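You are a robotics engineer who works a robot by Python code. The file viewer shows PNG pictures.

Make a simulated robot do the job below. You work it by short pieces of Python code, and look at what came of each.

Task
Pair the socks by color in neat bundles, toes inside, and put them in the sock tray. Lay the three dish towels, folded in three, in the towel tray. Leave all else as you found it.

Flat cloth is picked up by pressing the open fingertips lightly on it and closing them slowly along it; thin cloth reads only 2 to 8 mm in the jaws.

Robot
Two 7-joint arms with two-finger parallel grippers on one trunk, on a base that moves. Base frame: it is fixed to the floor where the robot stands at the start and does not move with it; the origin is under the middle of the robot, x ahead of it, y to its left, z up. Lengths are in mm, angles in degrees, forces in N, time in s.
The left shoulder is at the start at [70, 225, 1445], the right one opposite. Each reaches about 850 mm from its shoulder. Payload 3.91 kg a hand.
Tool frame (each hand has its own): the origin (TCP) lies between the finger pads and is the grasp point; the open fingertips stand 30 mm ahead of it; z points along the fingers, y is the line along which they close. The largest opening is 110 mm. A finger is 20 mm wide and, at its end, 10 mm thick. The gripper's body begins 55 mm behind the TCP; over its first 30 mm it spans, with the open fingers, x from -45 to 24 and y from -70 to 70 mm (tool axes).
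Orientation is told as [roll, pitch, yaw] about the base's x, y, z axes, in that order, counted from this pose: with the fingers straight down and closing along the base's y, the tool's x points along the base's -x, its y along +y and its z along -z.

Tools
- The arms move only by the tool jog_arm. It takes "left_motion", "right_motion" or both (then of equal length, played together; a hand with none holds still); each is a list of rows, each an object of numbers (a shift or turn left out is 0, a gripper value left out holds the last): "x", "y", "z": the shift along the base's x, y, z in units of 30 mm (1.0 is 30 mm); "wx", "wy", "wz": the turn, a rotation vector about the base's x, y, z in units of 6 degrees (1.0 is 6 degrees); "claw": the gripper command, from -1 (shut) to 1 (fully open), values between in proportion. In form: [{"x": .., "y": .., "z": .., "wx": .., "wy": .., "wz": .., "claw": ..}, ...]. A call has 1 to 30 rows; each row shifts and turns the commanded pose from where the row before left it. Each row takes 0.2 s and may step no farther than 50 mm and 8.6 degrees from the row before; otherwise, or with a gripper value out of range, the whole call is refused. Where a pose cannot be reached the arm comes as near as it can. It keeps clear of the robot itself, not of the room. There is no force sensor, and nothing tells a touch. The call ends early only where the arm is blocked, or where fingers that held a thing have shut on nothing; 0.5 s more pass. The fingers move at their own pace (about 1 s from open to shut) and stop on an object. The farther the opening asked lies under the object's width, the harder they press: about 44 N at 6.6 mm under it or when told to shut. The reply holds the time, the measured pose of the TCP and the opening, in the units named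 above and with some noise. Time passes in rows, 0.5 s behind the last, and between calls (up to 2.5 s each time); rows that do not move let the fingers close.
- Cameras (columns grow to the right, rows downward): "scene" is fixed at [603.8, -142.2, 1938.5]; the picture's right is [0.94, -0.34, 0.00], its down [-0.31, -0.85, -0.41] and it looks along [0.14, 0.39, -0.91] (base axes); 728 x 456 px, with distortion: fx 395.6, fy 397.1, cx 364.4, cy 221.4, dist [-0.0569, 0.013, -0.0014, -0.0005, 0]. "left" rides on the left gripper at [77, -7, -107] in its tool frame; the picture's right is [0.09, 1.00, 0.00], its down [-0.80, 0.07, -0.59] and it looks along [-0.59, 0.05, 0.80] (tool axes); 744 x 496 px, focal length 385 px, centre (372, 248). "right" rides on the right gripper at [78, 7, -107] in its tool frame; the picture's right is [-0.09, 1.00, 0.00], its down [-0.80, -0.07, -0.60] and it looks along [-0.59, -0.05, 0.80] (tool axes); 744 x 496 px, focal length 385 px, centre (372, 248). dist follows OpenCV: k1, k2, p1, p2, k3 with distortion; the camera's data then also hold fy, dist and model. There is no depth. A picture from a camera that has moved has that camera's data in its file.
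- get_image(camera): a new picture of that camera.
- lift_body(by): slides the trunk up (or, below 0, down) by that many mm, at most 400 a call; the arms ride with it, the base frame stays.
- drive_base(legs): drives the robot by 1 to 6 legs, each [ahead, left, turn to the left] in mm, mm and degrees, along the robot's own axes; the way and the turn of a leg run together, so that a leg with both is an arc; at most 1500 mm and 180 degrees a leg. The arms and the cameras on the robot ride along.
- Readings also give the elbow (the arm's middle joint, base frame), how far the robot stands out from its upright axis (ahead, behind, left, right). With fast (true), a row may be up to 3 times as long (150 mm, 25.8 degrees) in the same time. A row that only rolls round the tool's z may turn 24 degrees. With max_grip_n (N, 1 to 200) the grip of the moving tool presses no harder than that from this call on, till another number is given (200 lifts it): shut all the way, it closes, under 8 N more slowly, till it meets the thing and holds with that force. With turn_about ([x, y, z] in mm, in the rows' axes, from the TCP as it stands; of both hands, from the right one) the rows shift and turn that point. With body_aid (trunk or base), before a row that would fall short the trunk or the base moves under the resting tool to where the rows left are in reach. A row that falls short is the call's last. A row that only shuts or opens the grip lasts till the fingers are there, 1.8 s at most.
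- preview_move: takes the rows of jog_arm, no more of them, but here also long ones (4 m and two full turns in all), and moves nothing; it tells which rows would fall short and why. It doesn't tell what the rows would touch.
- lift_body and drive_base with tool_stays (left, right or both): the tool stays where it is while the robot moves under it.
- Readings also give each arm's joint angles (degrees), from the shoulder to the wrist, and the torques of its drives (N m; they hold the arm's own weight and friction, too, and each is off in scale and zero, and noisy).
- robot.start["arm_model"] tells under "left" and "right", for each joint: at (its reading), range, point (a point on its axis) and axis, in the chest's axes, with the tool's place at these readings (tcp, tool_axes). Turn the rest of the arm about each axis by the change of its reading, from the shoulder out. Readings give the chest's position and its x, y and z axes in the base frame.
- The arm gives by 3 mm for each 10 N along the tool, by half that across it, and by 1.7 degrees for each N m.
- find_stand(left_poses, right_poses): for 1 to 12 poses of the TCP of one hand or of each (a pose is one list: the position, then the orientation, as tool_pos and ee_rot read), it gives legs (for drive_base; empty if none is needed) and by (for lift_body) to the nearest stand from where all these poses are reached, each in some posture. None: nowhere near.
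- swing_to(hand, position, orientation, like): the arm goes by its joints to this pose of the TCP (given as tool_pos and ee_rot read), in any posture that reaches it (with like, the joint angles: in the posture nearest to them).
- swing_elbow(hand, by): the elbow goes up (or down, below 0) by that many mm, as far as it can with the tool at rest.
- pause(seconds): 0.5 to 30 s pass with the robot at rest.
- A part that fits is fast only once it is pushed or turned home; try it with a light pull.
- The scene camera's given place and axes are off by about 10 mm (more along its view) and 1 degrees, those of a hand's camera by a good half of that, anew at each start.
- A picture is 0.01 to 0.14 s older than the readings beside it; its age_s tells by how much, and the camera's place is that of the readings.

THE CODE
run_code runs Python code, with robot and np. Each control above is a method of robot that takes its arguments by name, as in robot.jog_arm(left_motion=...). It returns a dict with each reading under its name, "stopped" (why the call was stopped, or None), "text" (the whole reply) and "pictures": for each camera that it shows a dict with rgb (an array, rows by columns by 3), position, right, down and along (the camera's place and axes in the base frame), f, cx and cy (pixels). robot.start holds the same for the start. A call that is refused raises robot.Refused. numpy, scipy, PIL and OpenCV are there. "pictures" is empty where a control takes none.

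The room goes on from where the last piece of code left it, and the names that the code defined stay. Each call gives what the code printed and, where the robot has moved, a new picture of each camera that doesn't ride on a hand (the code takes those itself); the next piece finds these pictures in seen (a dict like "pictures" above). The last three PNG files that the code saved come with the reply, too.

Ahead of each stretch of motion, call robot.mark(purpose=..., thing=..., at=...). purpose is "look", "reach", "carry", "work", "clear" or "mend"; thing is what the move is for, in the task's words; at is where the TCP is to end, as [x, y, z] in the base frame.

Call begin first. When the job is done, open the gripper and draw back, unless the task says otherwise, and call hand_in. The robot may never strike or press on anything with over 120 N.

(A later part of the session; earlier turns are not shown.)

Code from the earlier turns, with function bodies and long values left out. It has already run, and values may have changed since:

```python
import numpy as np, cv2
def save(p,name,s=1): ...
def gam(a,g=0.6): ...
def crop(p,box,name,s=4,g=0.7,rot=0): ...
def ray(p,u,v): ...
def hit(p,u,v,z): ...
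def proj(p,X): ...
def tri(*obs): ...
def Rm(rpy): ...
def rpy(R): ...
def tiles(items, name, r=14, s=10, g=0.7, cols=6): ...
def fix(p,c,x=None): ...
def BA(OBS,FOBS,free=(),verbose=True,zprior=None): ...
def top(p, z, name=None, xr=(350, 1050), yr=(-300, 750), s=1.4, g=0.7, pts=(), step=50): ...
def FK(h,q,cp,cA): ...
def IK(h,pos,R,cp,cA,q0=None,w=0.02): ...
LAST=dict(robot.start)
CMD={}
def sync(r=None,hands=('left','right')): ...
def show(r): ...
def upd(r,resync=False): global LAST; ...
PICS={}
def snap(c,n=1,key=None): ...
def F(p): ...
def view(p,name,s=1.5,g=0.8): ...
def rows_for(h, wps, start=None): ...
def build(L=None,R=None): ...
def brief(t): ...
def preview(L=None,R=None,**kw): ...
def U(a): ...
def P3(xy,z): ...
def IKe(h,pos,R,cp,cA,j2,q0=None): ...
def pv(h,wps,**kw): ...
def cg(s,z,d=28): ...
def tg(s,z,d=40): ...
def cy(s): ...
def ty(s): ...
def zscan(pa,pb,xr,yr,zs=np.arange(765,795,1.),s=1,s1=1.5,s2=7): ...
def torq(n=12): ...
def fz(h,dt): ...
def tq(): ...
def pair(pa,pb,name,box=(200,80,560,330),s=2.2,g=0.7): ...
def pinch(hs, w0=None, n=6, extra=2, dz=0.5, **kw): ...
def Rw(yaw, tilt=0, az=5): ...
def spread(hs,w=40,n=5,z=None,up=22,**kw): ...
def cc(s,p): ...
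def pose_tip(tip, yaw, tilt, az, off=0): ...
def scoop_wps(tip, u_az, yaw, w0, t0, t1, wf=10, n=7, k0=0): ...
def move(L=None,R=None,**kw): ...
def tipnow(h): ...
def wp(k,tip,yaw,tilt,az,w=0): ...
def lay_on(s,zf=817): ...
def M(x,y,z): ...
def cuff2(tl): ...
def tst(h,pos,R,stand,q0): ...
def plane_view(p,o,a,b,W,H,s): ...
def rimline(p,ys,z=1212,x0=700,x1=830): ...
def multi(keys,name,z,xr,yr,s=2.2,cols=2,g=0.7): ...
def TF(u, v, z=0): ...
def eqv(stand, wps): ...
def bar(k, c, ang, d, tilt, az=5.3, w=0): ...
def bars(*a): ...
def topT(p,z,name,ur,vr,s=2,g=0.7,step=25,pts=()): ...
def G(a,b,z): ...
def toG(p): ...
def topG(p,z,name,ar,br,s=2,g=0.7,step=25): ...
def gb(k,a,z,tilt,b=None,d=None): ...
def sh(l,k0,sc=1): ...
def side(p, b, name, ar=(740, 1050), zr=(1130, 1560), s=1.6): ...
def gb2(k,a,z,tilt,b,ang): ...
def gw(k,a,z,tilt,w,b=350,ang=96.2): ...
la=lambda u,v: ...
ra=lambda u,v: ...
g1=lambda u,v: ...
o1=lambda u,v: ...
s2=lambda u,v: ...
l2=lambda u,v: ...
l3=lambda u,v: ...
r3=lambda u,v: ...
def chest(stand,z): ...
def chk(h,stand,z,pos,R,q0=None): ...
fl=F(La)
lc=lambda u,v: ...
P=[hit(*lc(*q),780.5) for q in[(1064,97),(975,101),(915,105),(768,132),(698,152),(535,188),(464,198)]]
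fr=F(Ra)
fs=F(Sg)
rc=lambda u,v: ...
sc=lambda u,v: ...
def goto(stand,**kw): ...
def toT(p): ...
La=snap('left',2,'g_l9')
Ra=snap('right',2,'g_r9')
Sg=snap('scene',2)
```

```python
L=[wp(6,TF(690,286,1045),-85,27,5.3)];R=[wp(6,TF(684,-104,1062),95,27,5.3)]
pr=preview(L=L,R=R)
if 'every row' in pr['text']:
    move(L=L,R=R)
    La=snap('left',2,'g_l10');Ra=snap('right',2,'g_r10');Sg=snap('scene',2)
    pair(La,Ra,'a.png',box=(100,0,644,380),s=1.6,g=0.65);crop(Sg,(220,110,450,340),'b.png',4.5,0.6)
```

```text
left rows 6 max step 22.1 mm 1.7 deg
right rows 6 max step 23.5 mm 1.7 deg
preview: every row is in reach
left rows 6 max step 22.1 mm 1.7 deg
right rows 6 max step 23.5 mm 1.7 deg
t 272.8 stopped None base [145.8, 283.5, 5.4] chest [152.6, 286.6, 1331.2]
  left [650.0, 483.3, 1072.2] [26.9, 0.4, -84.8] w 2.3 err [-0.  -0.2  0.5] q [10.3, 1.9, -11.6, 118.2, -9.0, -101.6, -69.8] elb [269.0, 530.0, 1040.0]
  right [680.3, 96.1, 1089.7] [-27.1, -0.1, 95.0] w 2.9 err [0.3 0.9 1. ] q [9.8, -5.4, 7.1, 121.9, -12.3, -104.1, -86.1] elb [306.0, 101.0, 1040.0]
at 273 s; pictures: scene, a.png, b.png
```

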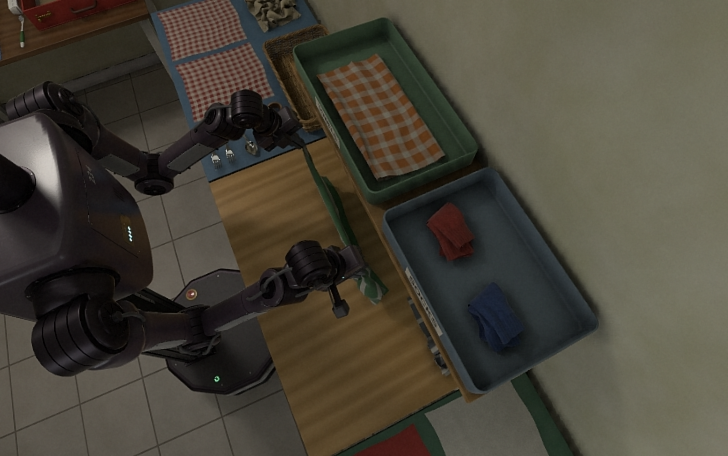

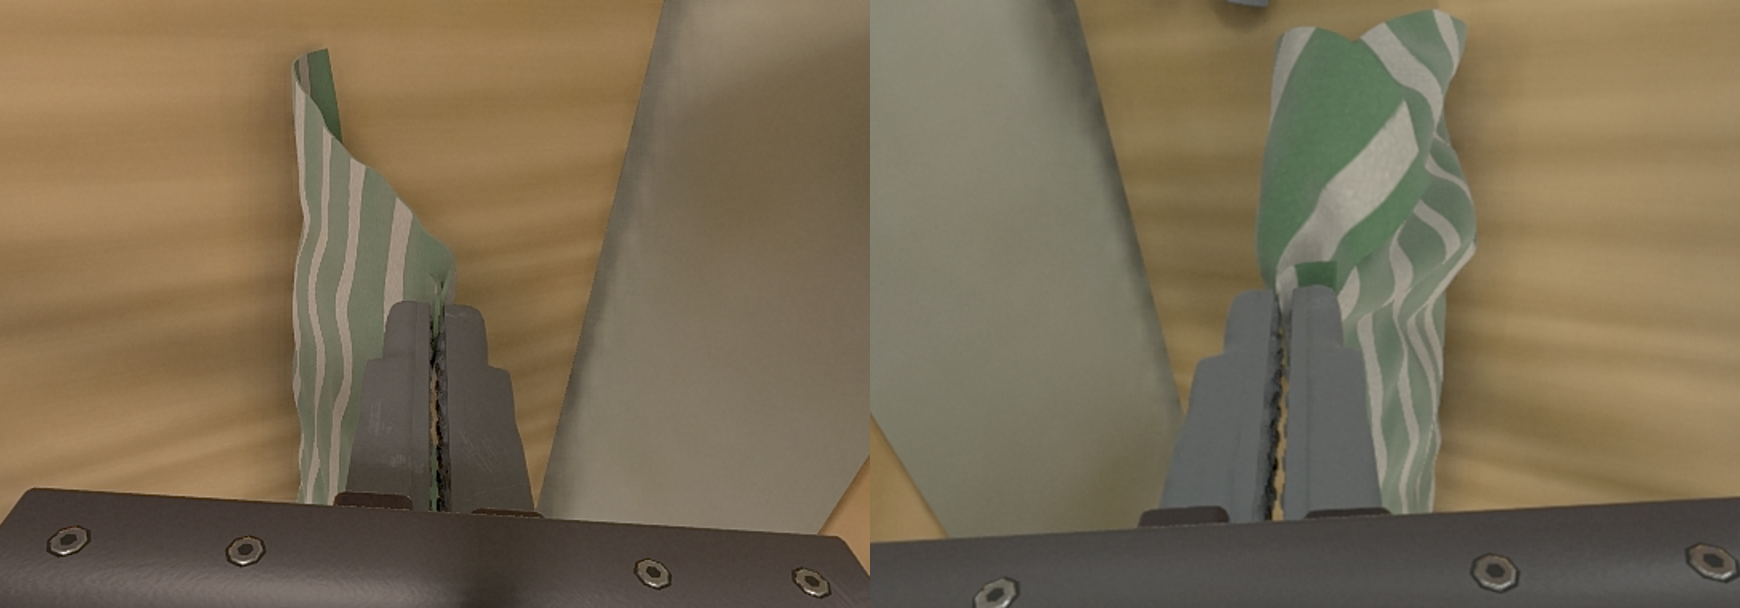

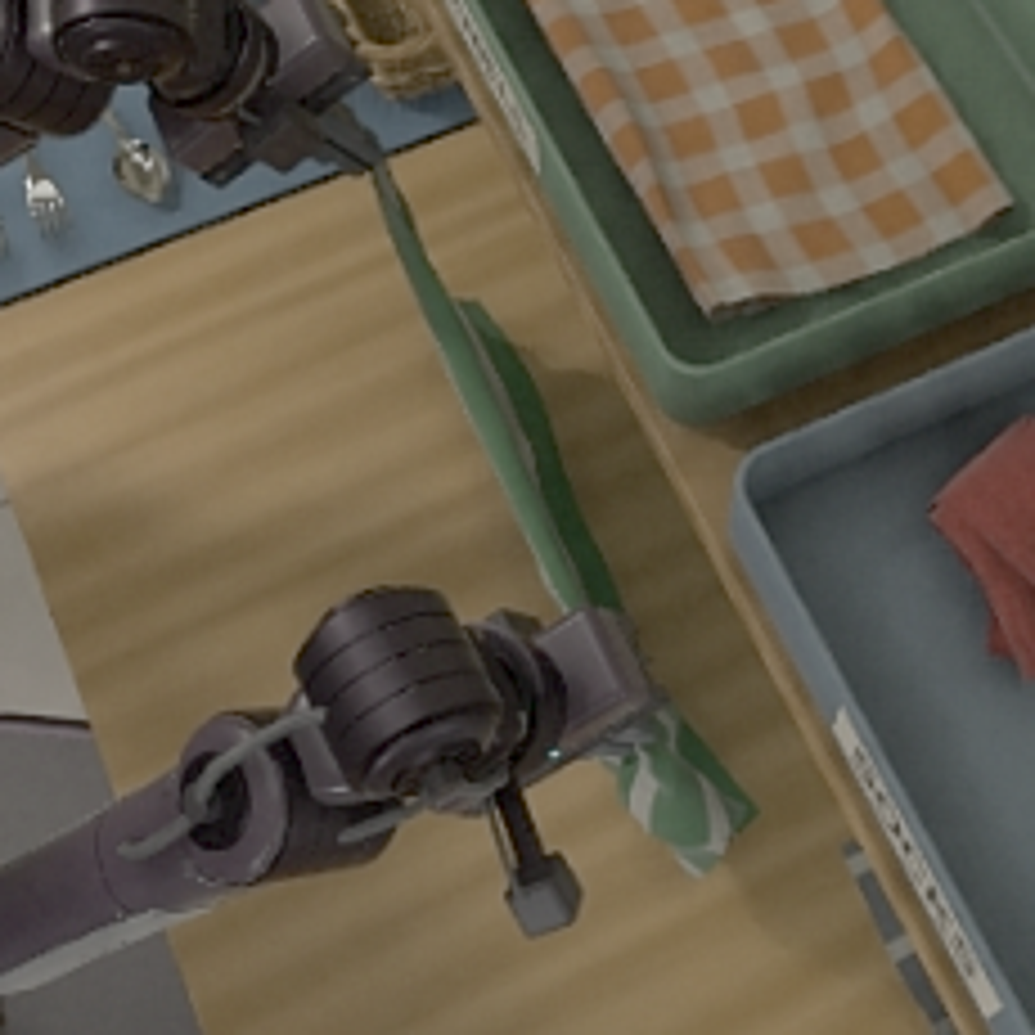

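```python
fl,fr,fs=F(La),F(Ra),F(Sg)
l=lambda u,v:(fl,100+u/1.6-.5,v/1.6-.5);r=lambda u,v:(fr,100+(u-870)/1.6-.5,v/1.6-.5);s=lambda u,v:(fs,220+u/4.5-.5,110+v/4.5-.5)
X,e=tri(l(328,49),s(477,301));print(X,e,toT(X))
for q in[s(477,301),s(530,380),s(570,500),s(615,600),s(757,815)]: print(toT(hit(*q,781)).round())
crop(La,(250,10,420,330),'a.png',3.5,0.6);crop(Sg,(290,130,400,310),'b.png',6,0.55)
```

```text
[722.7 521.8 780.2] [0.7, 0.7] [752.55248342 323.18169931]
[752. 322.]
[761. 247.]
[749. 147.]
[747.  66.]
[ 770. -107.]
at 273 s; pictures: a.png, b.png
```

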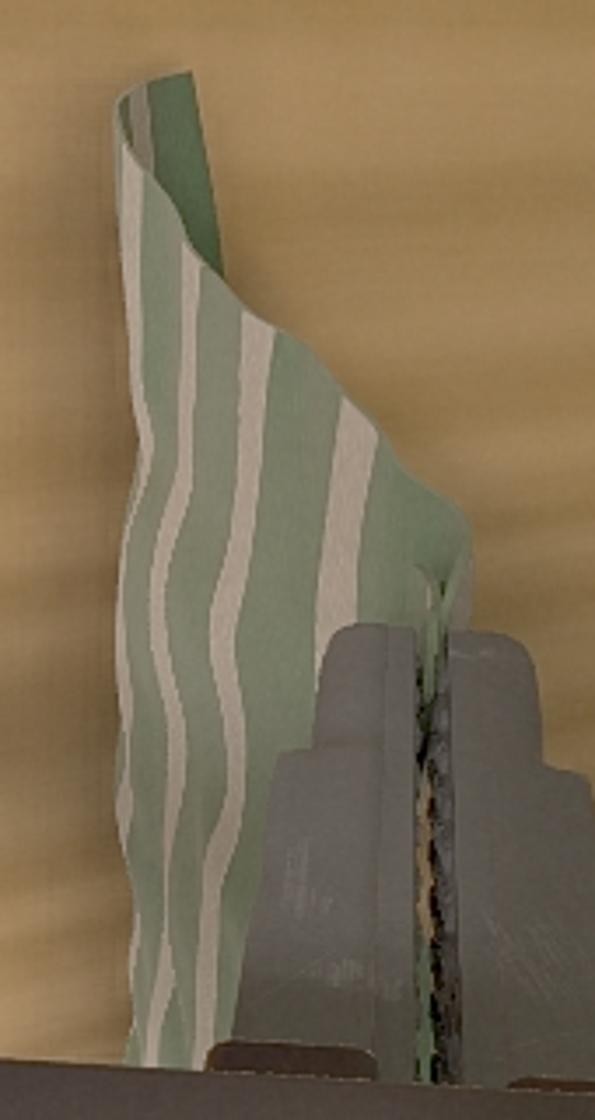

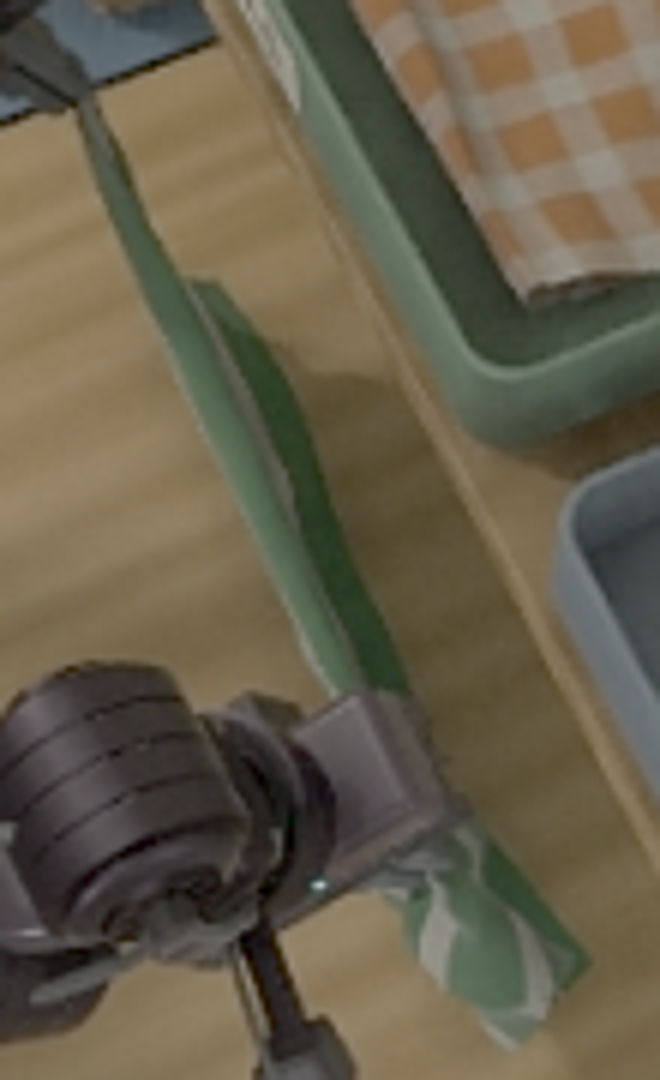

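```python
path=[(4,632,200,20,17),(9,555,120,8,14),(13,498,60,-6,8),(15,478,36,-12,4),(17,484,18,-13,0),(19,494,5,-11,0),(23,457,4,-2,0)]
L=[wp(k,TF(u,287,780+h),-85,t,5.3) for k,u,h,t,dh in path]
R=[wp(k,TF(u-(19-dh),-103,780+h+dh),95,t,5.3) for k,u,h,t,dh in path]
pr=preview(L=L,R=R)
if 'every row' in pr['text']:
    robot.mark(purpose='work',thing='green dish towel',at=list(L[-1][1]))
    move(L=L,R=R)
    La=snap('left',2,'g_l11');Ra=snap('right',2,'g_r11');Sg=snap('scene',3)
    pair(La,Ra,'a.png',box=(0,0,744,380),s=1.2,g=0.65);top(F(Sg),781,'b.png',xr=(340,820),yr=(-50,600),s=2.2)
```

```text
left rows 23 max step 24.6 mm 3.7 deg
right rows 23 max step 23.8 mm 3.7 deg
preview: every row is in reach
left rows 23 max step 24.6 mm 3.7 deg
right rows 23 max step 23.8 mm 3.7 deg
t 278.5 stopped None base [145.8, 283.5, 5.4] chest [149.8, 286.5, 1331.2]
  left [431.4, 486.0, 814.6] [-2.1, -0.1, -84.8] w 2.0 err [-0.1  0.1  0.6] q [-25.9, 4.2, -8.6, 111.6, -9.5, -87.5, -71.1] elb [83.0, 525.0, 1053.0]
  right [448.1, 98.2, 815.3] [1.9, 0.1, 95.0] w 2.9 err [-0.5  0.7  1.3] q [-31.0, 0.9, 0.9, 114.9, -14.4, -85.6, -75.7] elb [102.0, 51.0, 1064.0]
at 279 s; pictures: scene, a.png, b.png
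```

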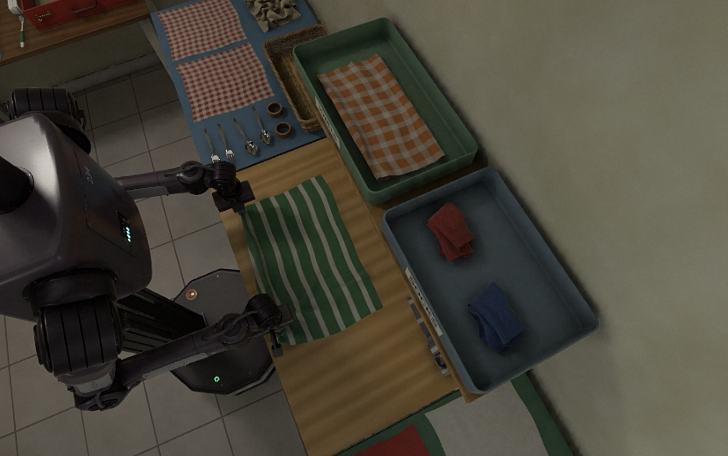

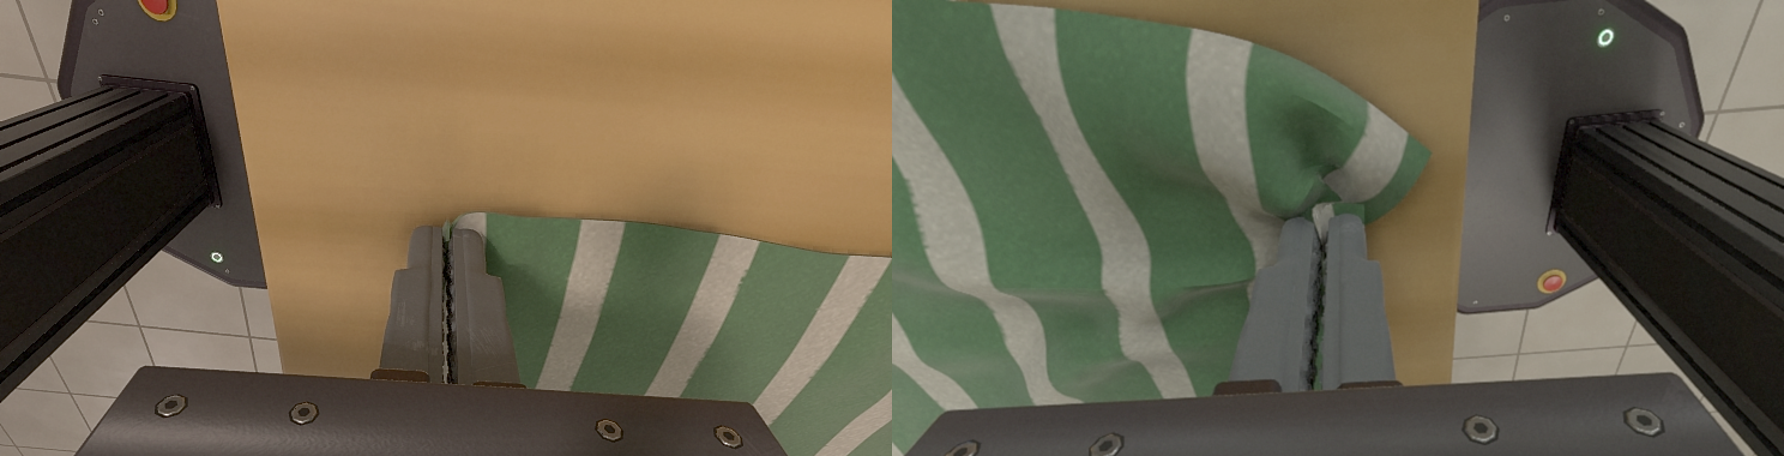

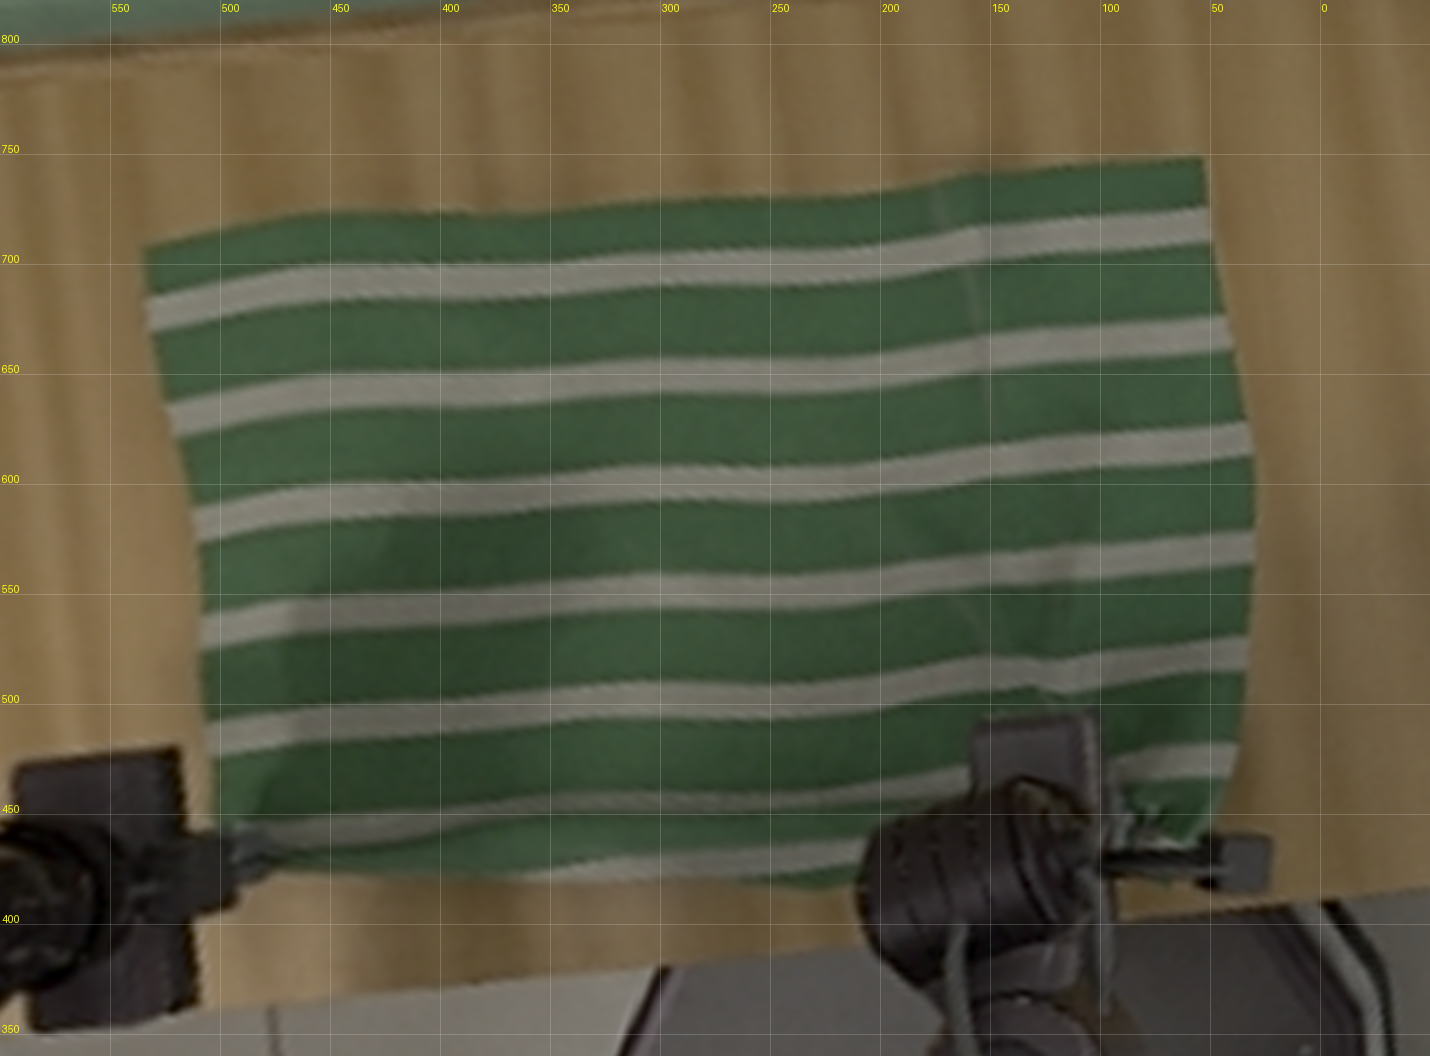

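```python
La=snap('left',5,'g_l11');crop(La,(330,150,450,240),'a.png',10,0.6);crop(PICS['g_l10'],(330,120,450,220),'b.png',9,0.6);Sg=snap('scene',8,'Sg2');crop(Sg,(225,185,305,315),'c.png',8,0.5)
```

```text
at 279 s; pictures: a.png, b.png, c.png
```

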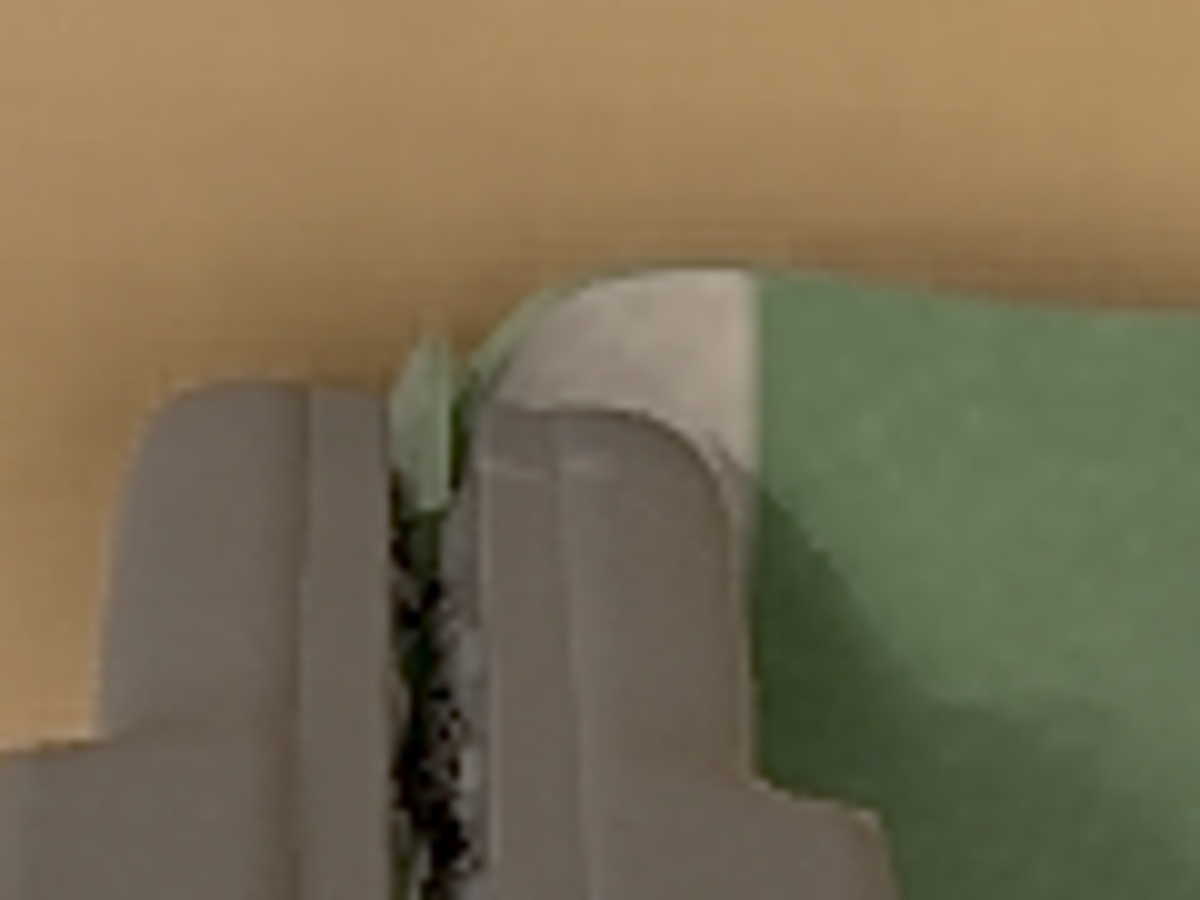

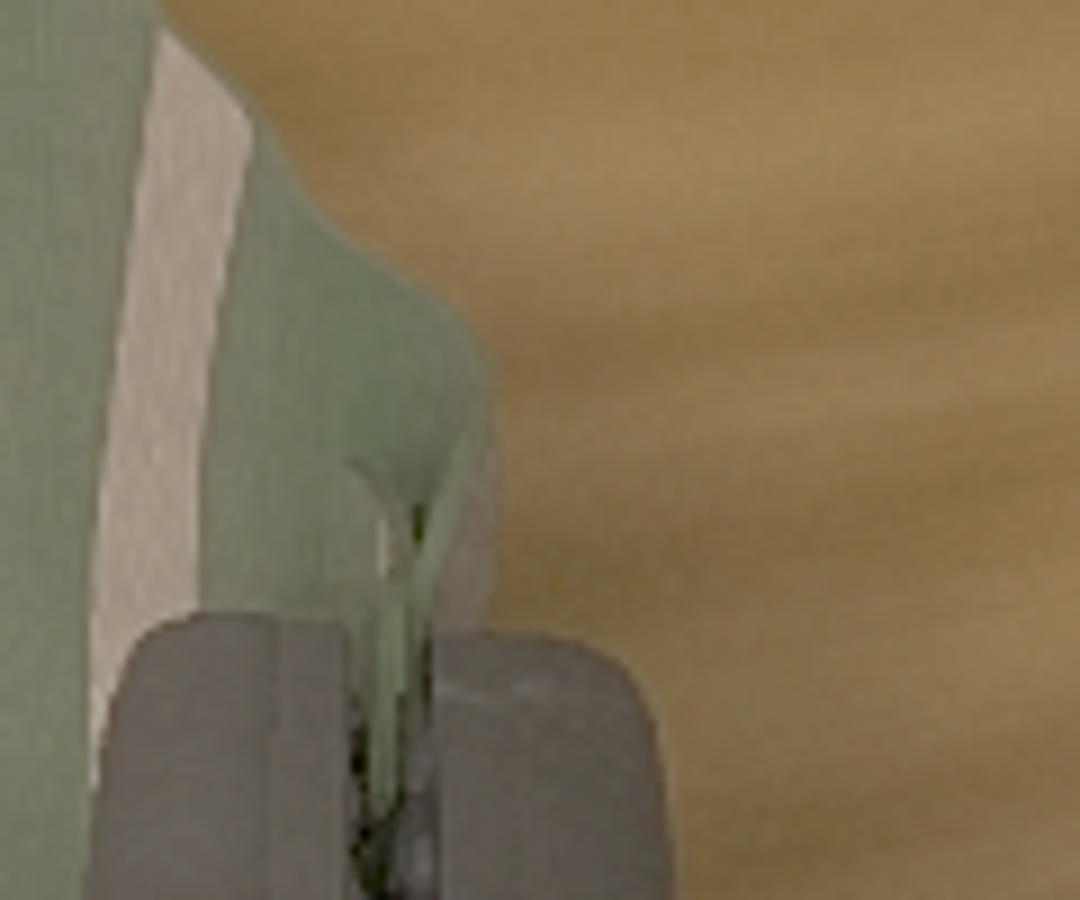

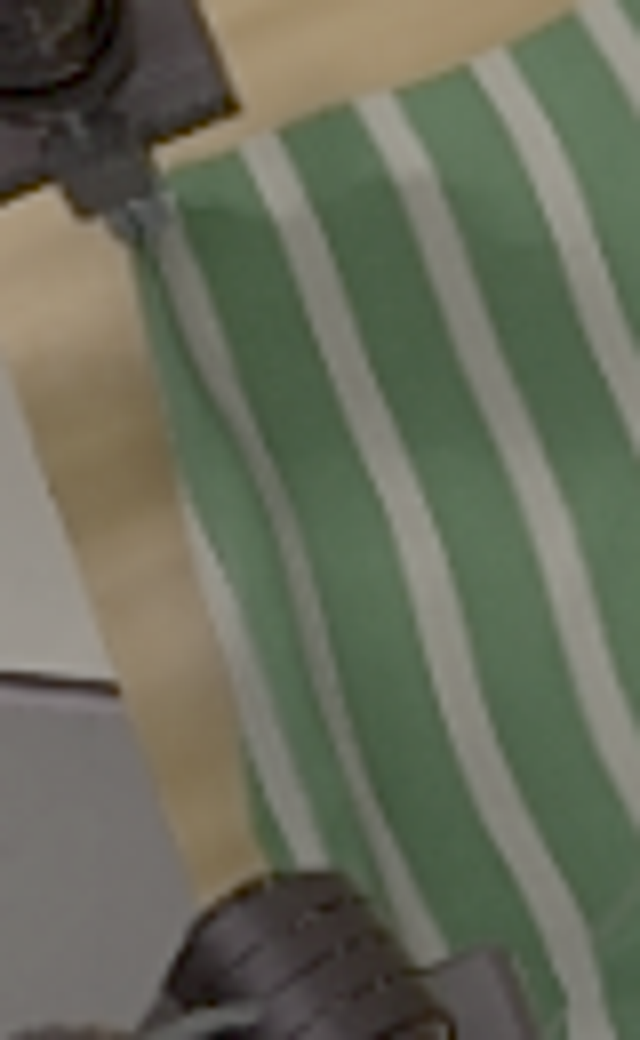

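```python
robot.mark(purpose='clear',thing='green dish towel',at=list(TF(490,280,880)))
L=[wp(3,TF(469,287,807),-85,-11,5.3,0),wp(4,TF(474,287,805),-85,-12,5.3,6),wp(7,TF(483,287,802),-85,-12,5.3,34),wp(8,TF(484,287,806),-85,-11,5.3,36),wp(11,TF(490,284,855),-87,-2,5.3,34)]
tr=tipnow('right')
R=[wp(1,tr,95,-2,5.3,8),wp(4,tr+np.r_[-5*U(5.3),0],95,-2,5.3,26),wp(6,tr+np.r_[-5*U(5.3),6],95,-2,5.3,28),wp(11,tr+np.r_[5*U(5.3),70],92,0,5.3,30)]
pr=preview(L=L,R=R)
if 'every row' in pr['text']:
    move(L=L,R=R)
    La=snap('left',2,'g_l12');Ra=snap('right',2,'g_r12');Sg=snap('scene',6,'Sg3')
    pair(La,Ra,'a.png',box=(0,0,744,380),s=1.2,g=0.65);top(F(Sg),781,'b.png',xr=(340,820),yr=(-50,600),s=2.2)
```

```text
left rows 11 max step 20.9 mm 3.8 deg
right rows 11 max step 16.7 mm 1.0 deg
preview: every row is in reach
left rows 11 max step 20.9 mm 3.8 deg
right rows 11 max step 16.7 mm 1.0 deg
t 281.3 stopped None base [145.8, 283.5, 5.4] chest [150.2, 286.3, 1331.2]
  left [464.4, 482.7, 885.1] [-1.9, 0.1, -86.8] w 34.2 err [-0.4 -0.2  0.1] q [-20.2, 0.6, -7.6, 118.4, -11.5, -100.4, -73.4] elb [112.0, 509.0, 1043.0]
  right [452.4, 98.2, 885.3] [0.0, -0.1, 91.9] w 29.0 err [-0.1  0.3  1.3] q [-32.6, -3.3, 2.8, 127.1, -14.7, -94.5, -76.1] elb [93.0, 72.0, 1068.0]
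at 281 s; pictures: scene, a.png, b.png
```

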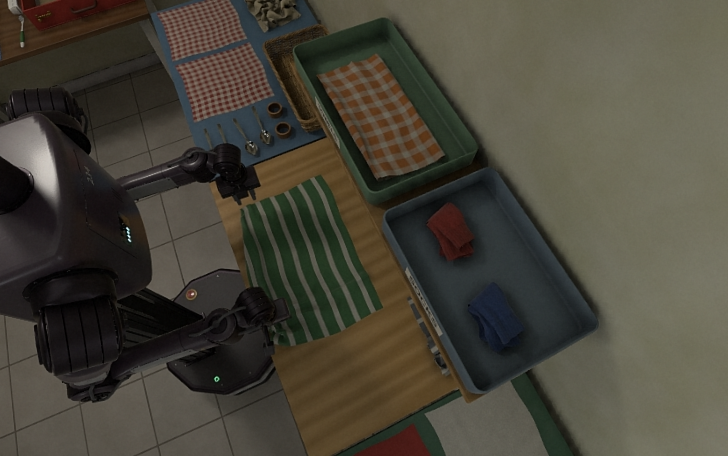

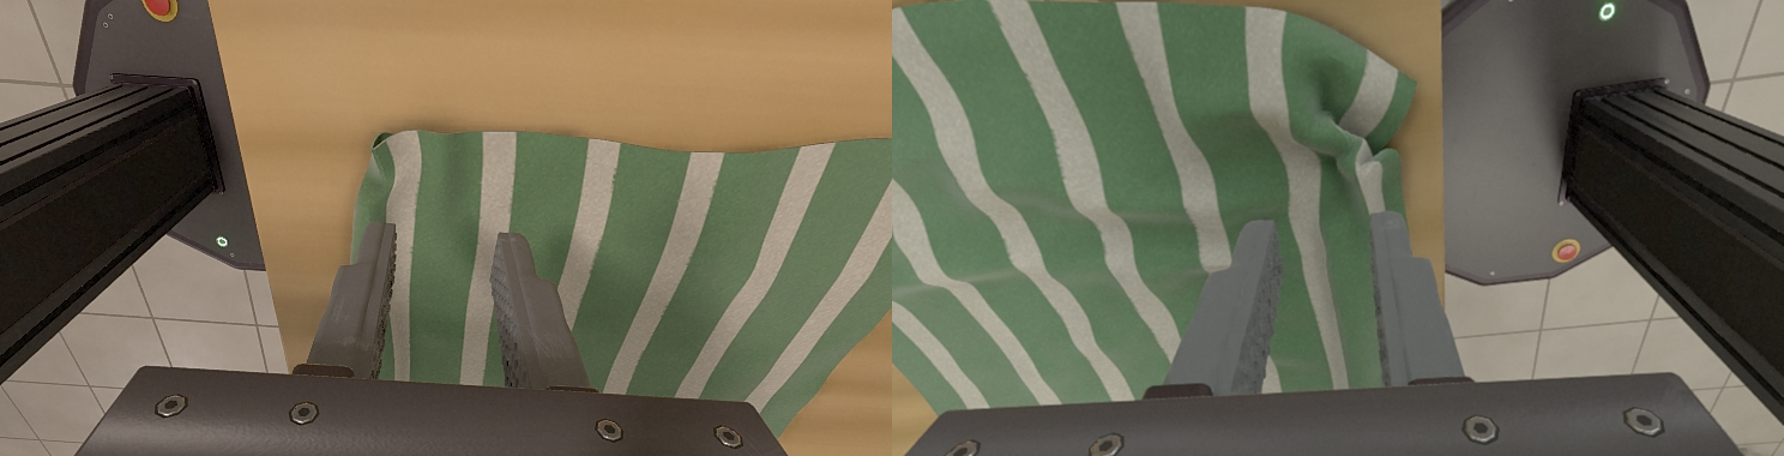

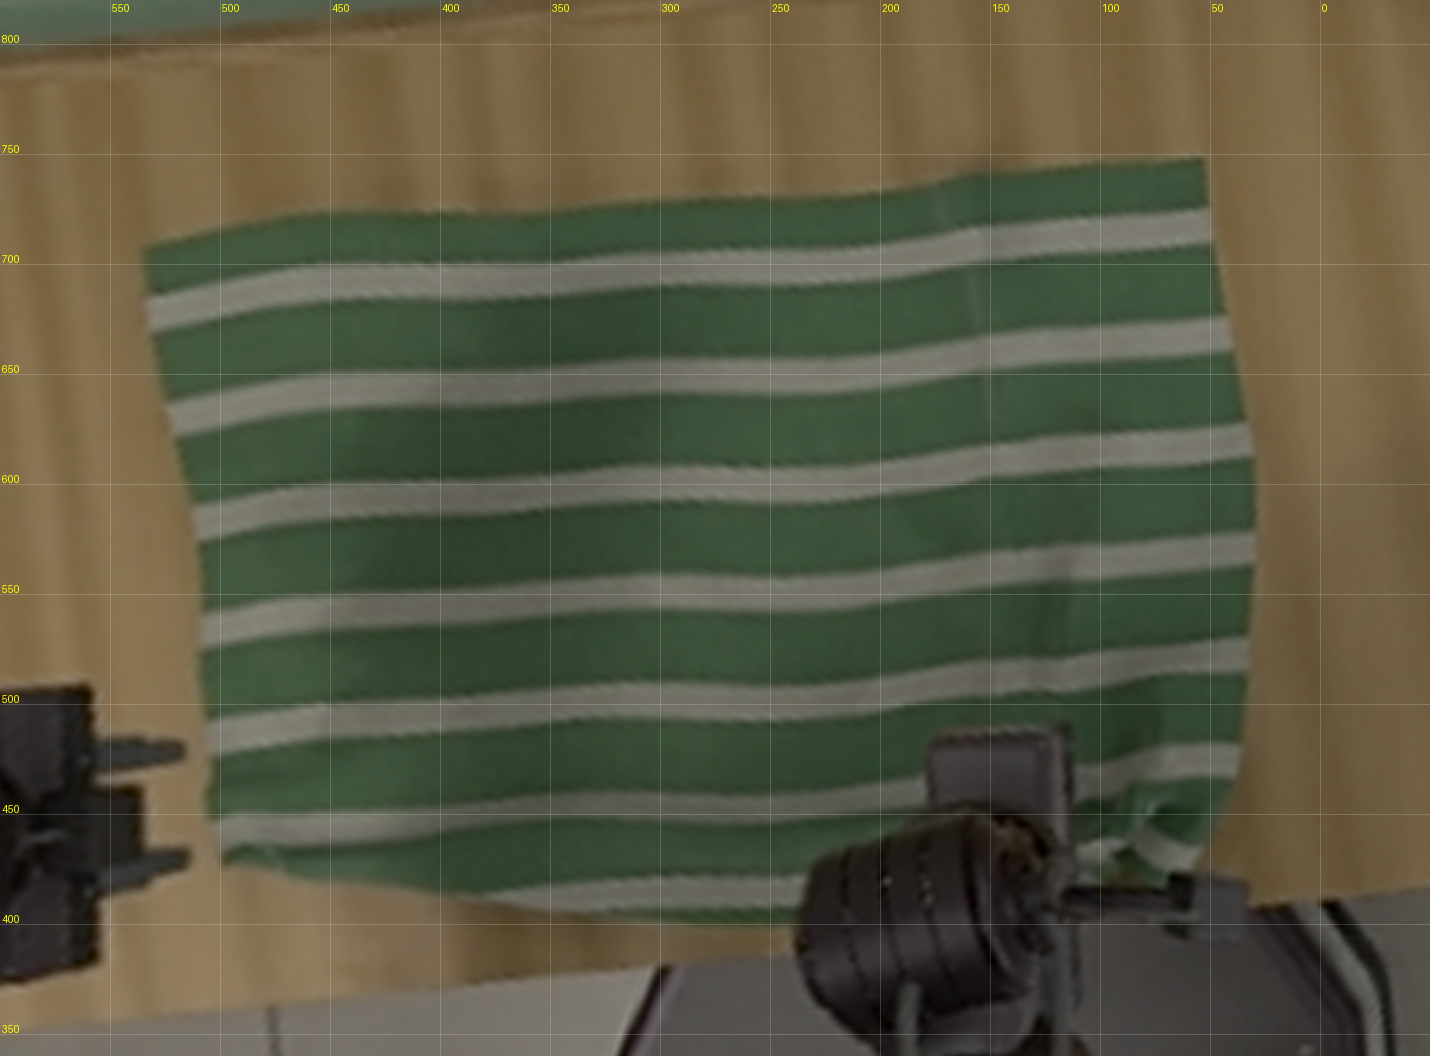

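```python
L=[(6,(590,430,872),Rw(-130,3),32),(13,(708,379,846),Rw(-174,3),30)]
R=[(6,(438,220,880),Rw(52,0),30),(13,(421,348,848),Rw(6,0),30)]
pr=preview(L=L+[(15,(708,379,808),None,None)],R=R+[(15,(421,348,808),None,None)])
if 'every row' in pr['text']:
    robot.mark(purpose='reach',thing='green dish towel',at=[708,379,809])
    move(L=L,R=R)
    La=snap('left',3,'g_l13');Ra=snap('right',3,'g_r13')
    pair(La,Ra,'a.png',box=(0,0,744,380),s=1.2,g=0.65)
    multi([La,Ra],'b.png',781,(360,780),(200,570),s=2.3,cols=2)
```

```text
left rows 15 max step 26.9 mm 8.5 deg
right rows 15 max step 24.7 mm 8.7 deg
preview: right hand would fall short: row 7, 8, 9, 10, 11, 12, 13, 14, 15 (row 7: the arm would meet the robot's body; short by 20.0 mm and 7.0 degrees; another posture of the arm reaches the last pose; with body_aid the robot looks for a place from which the rows are in reach)
at 281 s; pictures: scene
```

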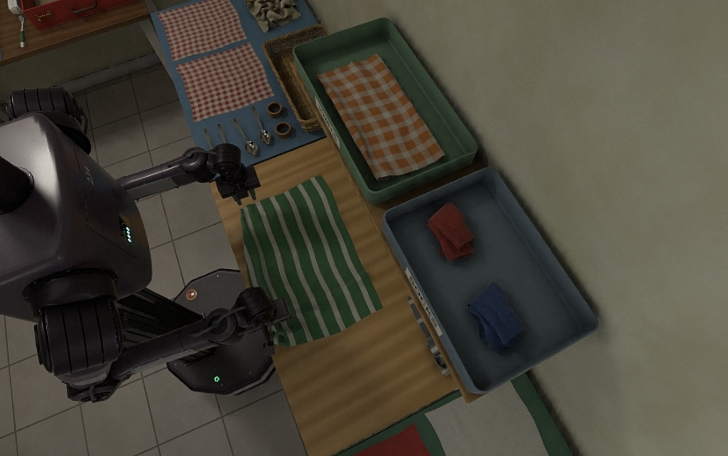

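```python
L=[(7,(590,430,872),Rw(-130,3),32),(14,(708,379,846),Rw(-174,3),30)]
for t1,t2,zz in((8,4,862),(12,8,860),(16,10,856)):
    R=[(7,(442,220,zz),Rw(50,t1,30),30),(14,(421,348,845),Rw(6,t2,30),30)]
    pr=preview(L=L+[(17,(708,379,808),None,None)],R=R+[(17,(421,348,808),Rw(6,0),None)])
    if 'every row' in pr['text']: break
print(t1,t2,zz)
```

```text
left rows 17 max step 24.5 mm 8.3 deg
right rows 17 max step 24.7 mm 7.7 deg
preview: every row is in reach
8 4 862
at 281 s; pictures: scene
```

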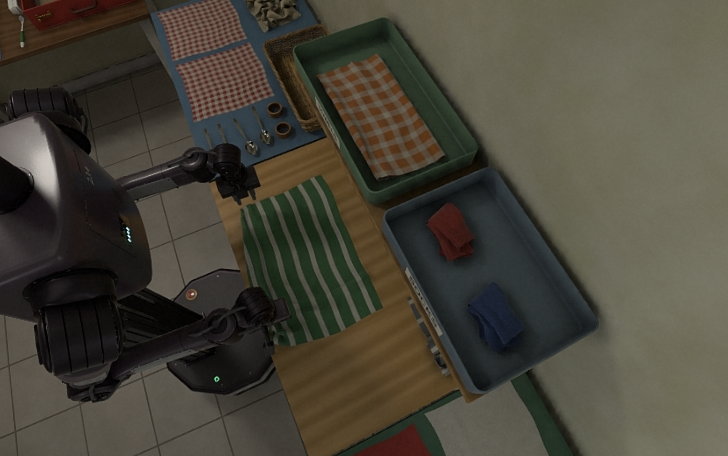

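```python
robot.mark(purpose='reach',thing='green dish towel',at=[708,379,809])
move(L=L,R=R)
La=snap('left',3,'g_l13');Ra=snap('right',3,'g_r13')
pair(La,Ra,'a.png',box=(0,0,744,380),s=1.2,g=0.65)
multi([La,Ra],'b.png',781,(360,780),(200,570),s=2.3,cols=2)
```

```text
left rows 14 max step 23.0 mm 7.4 deg
right rows 14 max step 22.1 mm 7.4 deg
t 284.5 stopped None base [145.8, 283.5, 5.4] chest [152.5, 286.8, 1330.3]
  left [707.8, 378.9, 846.4] [0.0, 3.1, -174.1] w 31.3 err [-0.2 -0.1  0.4] q [31.4, -5.0, -19.8, 55.0, -35.8, -81.5, -124.1] elb [371.0, 500.0, 1086.0]
  right [420.0, 348.3, 845.8] [1.5, -3.7, 6.0] w 29.0 err [-1.   0.3  0.8] q [-2.0, 10.7, -62.8, 104.0, 31.9, -90.5, 30.8] elb [241.0, 31.0, 1032.0]
at 284 s; pictures: scene, a.png, b.png
```

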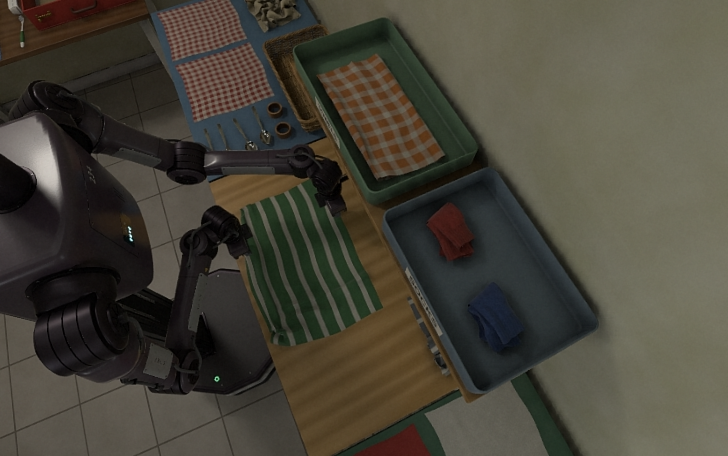

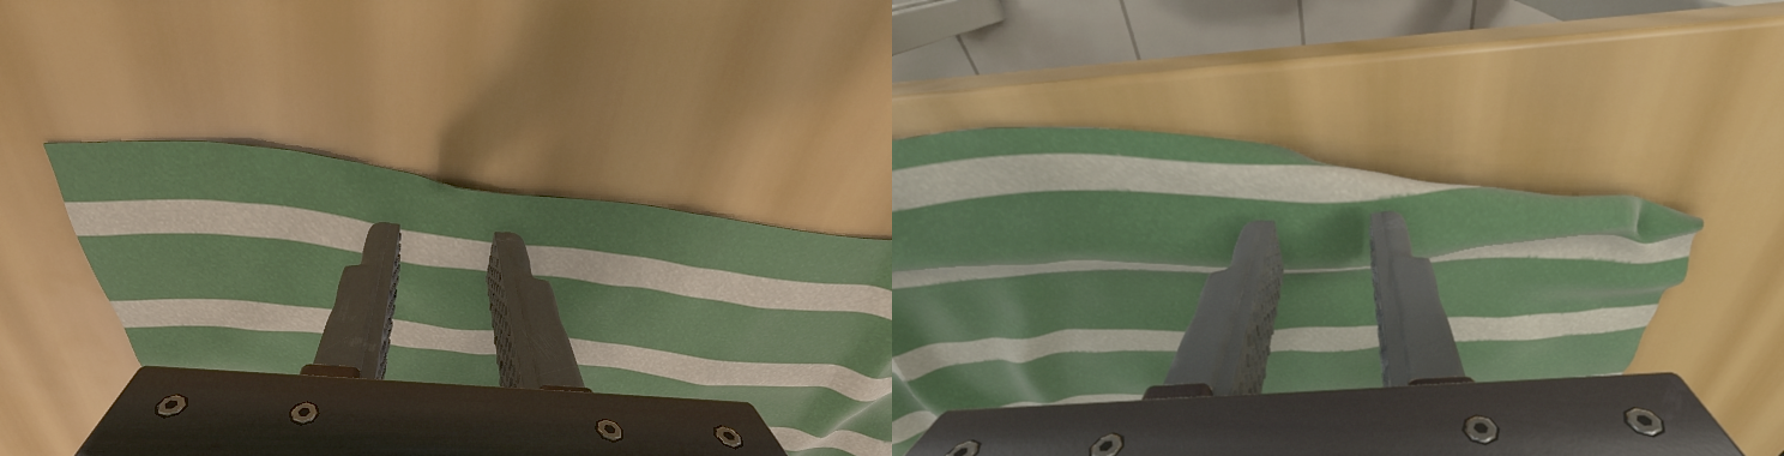

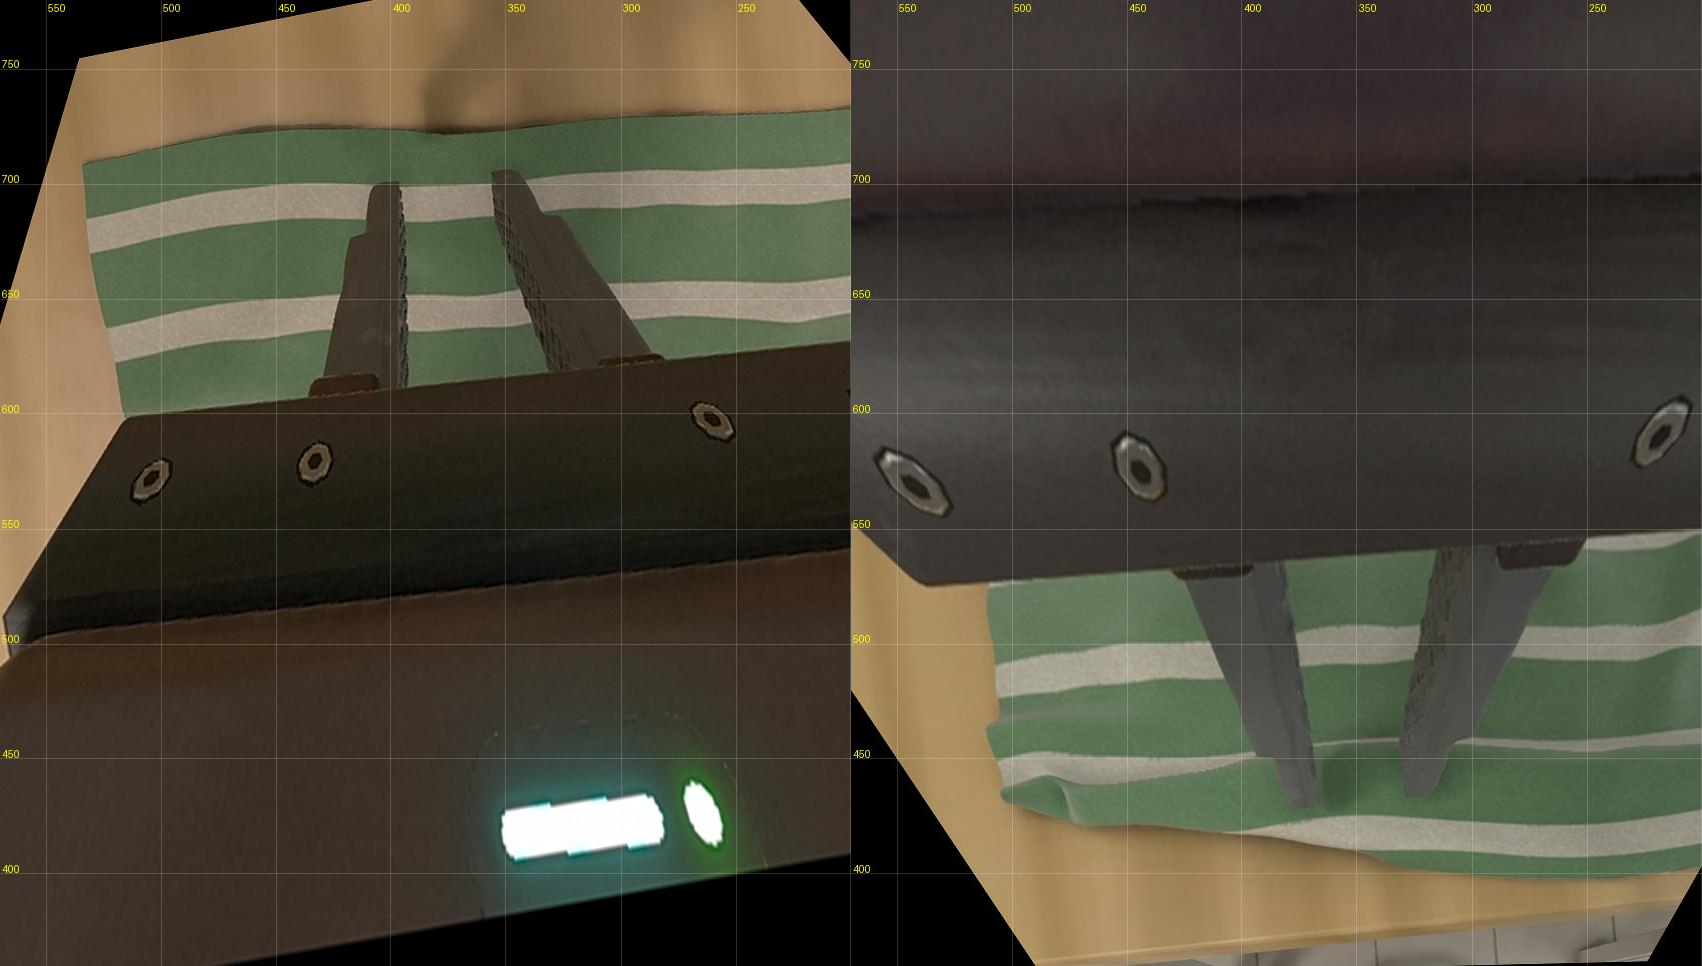

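```python
L=[(3,(707.5,379,816),Rw(-174,1.5),30),(5,(707.5,379,808),None,30)]
R=[(3,(433,350,817),Rw(6,0),30),(5,(433,350,807.6),None,30)]
move(L=L,R=R)
La=snap('left',2,'g_l14');Ra=snap('right',2,'g_r14');pair(La,Ra,'a.png',box=(180,80,580,330),s=2.2,g=0.6)
ok=all(LAST[h+'_tool_pos'][2]-CMD[h][0][2]>1.8 for h in('left','right'));print(ok)
if ok:
    pinch({'left':(0,0),'right':(0,0)},n=5,dz=0.3)
    La=snap('left',2,'g_l15');Ra=snap('right',2,'g_r15');pair(La,Ra,'b.png',box=(180,80,580,330),s=2.2,g=0.6)
```

```text
left rows 5 max step 12.2 mm 0.7 deg
right rows 5 max step 12.4 mm 1.8 deg
t 286.2 stopped None base [145.8, 283.5, 5.4] chest [150.7, 286.3, 1330.4]
  left [708.1, 378.3, 811.4] [0.1, 1.8, -174.0] w 29.9 err [ 0.6 -0.7  3.4] q [34.7, -5.1, -23.1, 44.7, -32.5, -74.5, -125.6] elb [384.0, 500.0, 1096.0]
  right [432.3, 350.9, 811.6] [0.4, 0.0, 6.2] w 28.7 err [-0.7  0.9  4. ] q [-4.2, 4.4, -55.4, 94.8, 28.6, -88.2, 26.0] elb [228.0, 61.0, 1030.0]
True
t 289.8 stopped None base [145.8, 283.5, 5.4] chest [151.2, 286.8, 1330.3]
  left [708.5, 378.5, 811.5] [0.2, 1.3, -174.1] w 2.0 err [ 1.  -0.5  3.2] q [35.1, -5.4, -22.6, 44.0, -32.8, -74.6, -125.7] elb [386.0, 499.0, 1097.0]
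  right [431.7, 351.5, 811.8] [0.2, 0.3, 6.1] w 0.0 err [-1.3  1.5  3.9] q [-4.1, 4.4, -55.5, 94.8, 28.7, -88.6, 26.2] elb [229.0, 62.0, 1030.0]
at 290 s; pictures: scene, a.png, b.png
```

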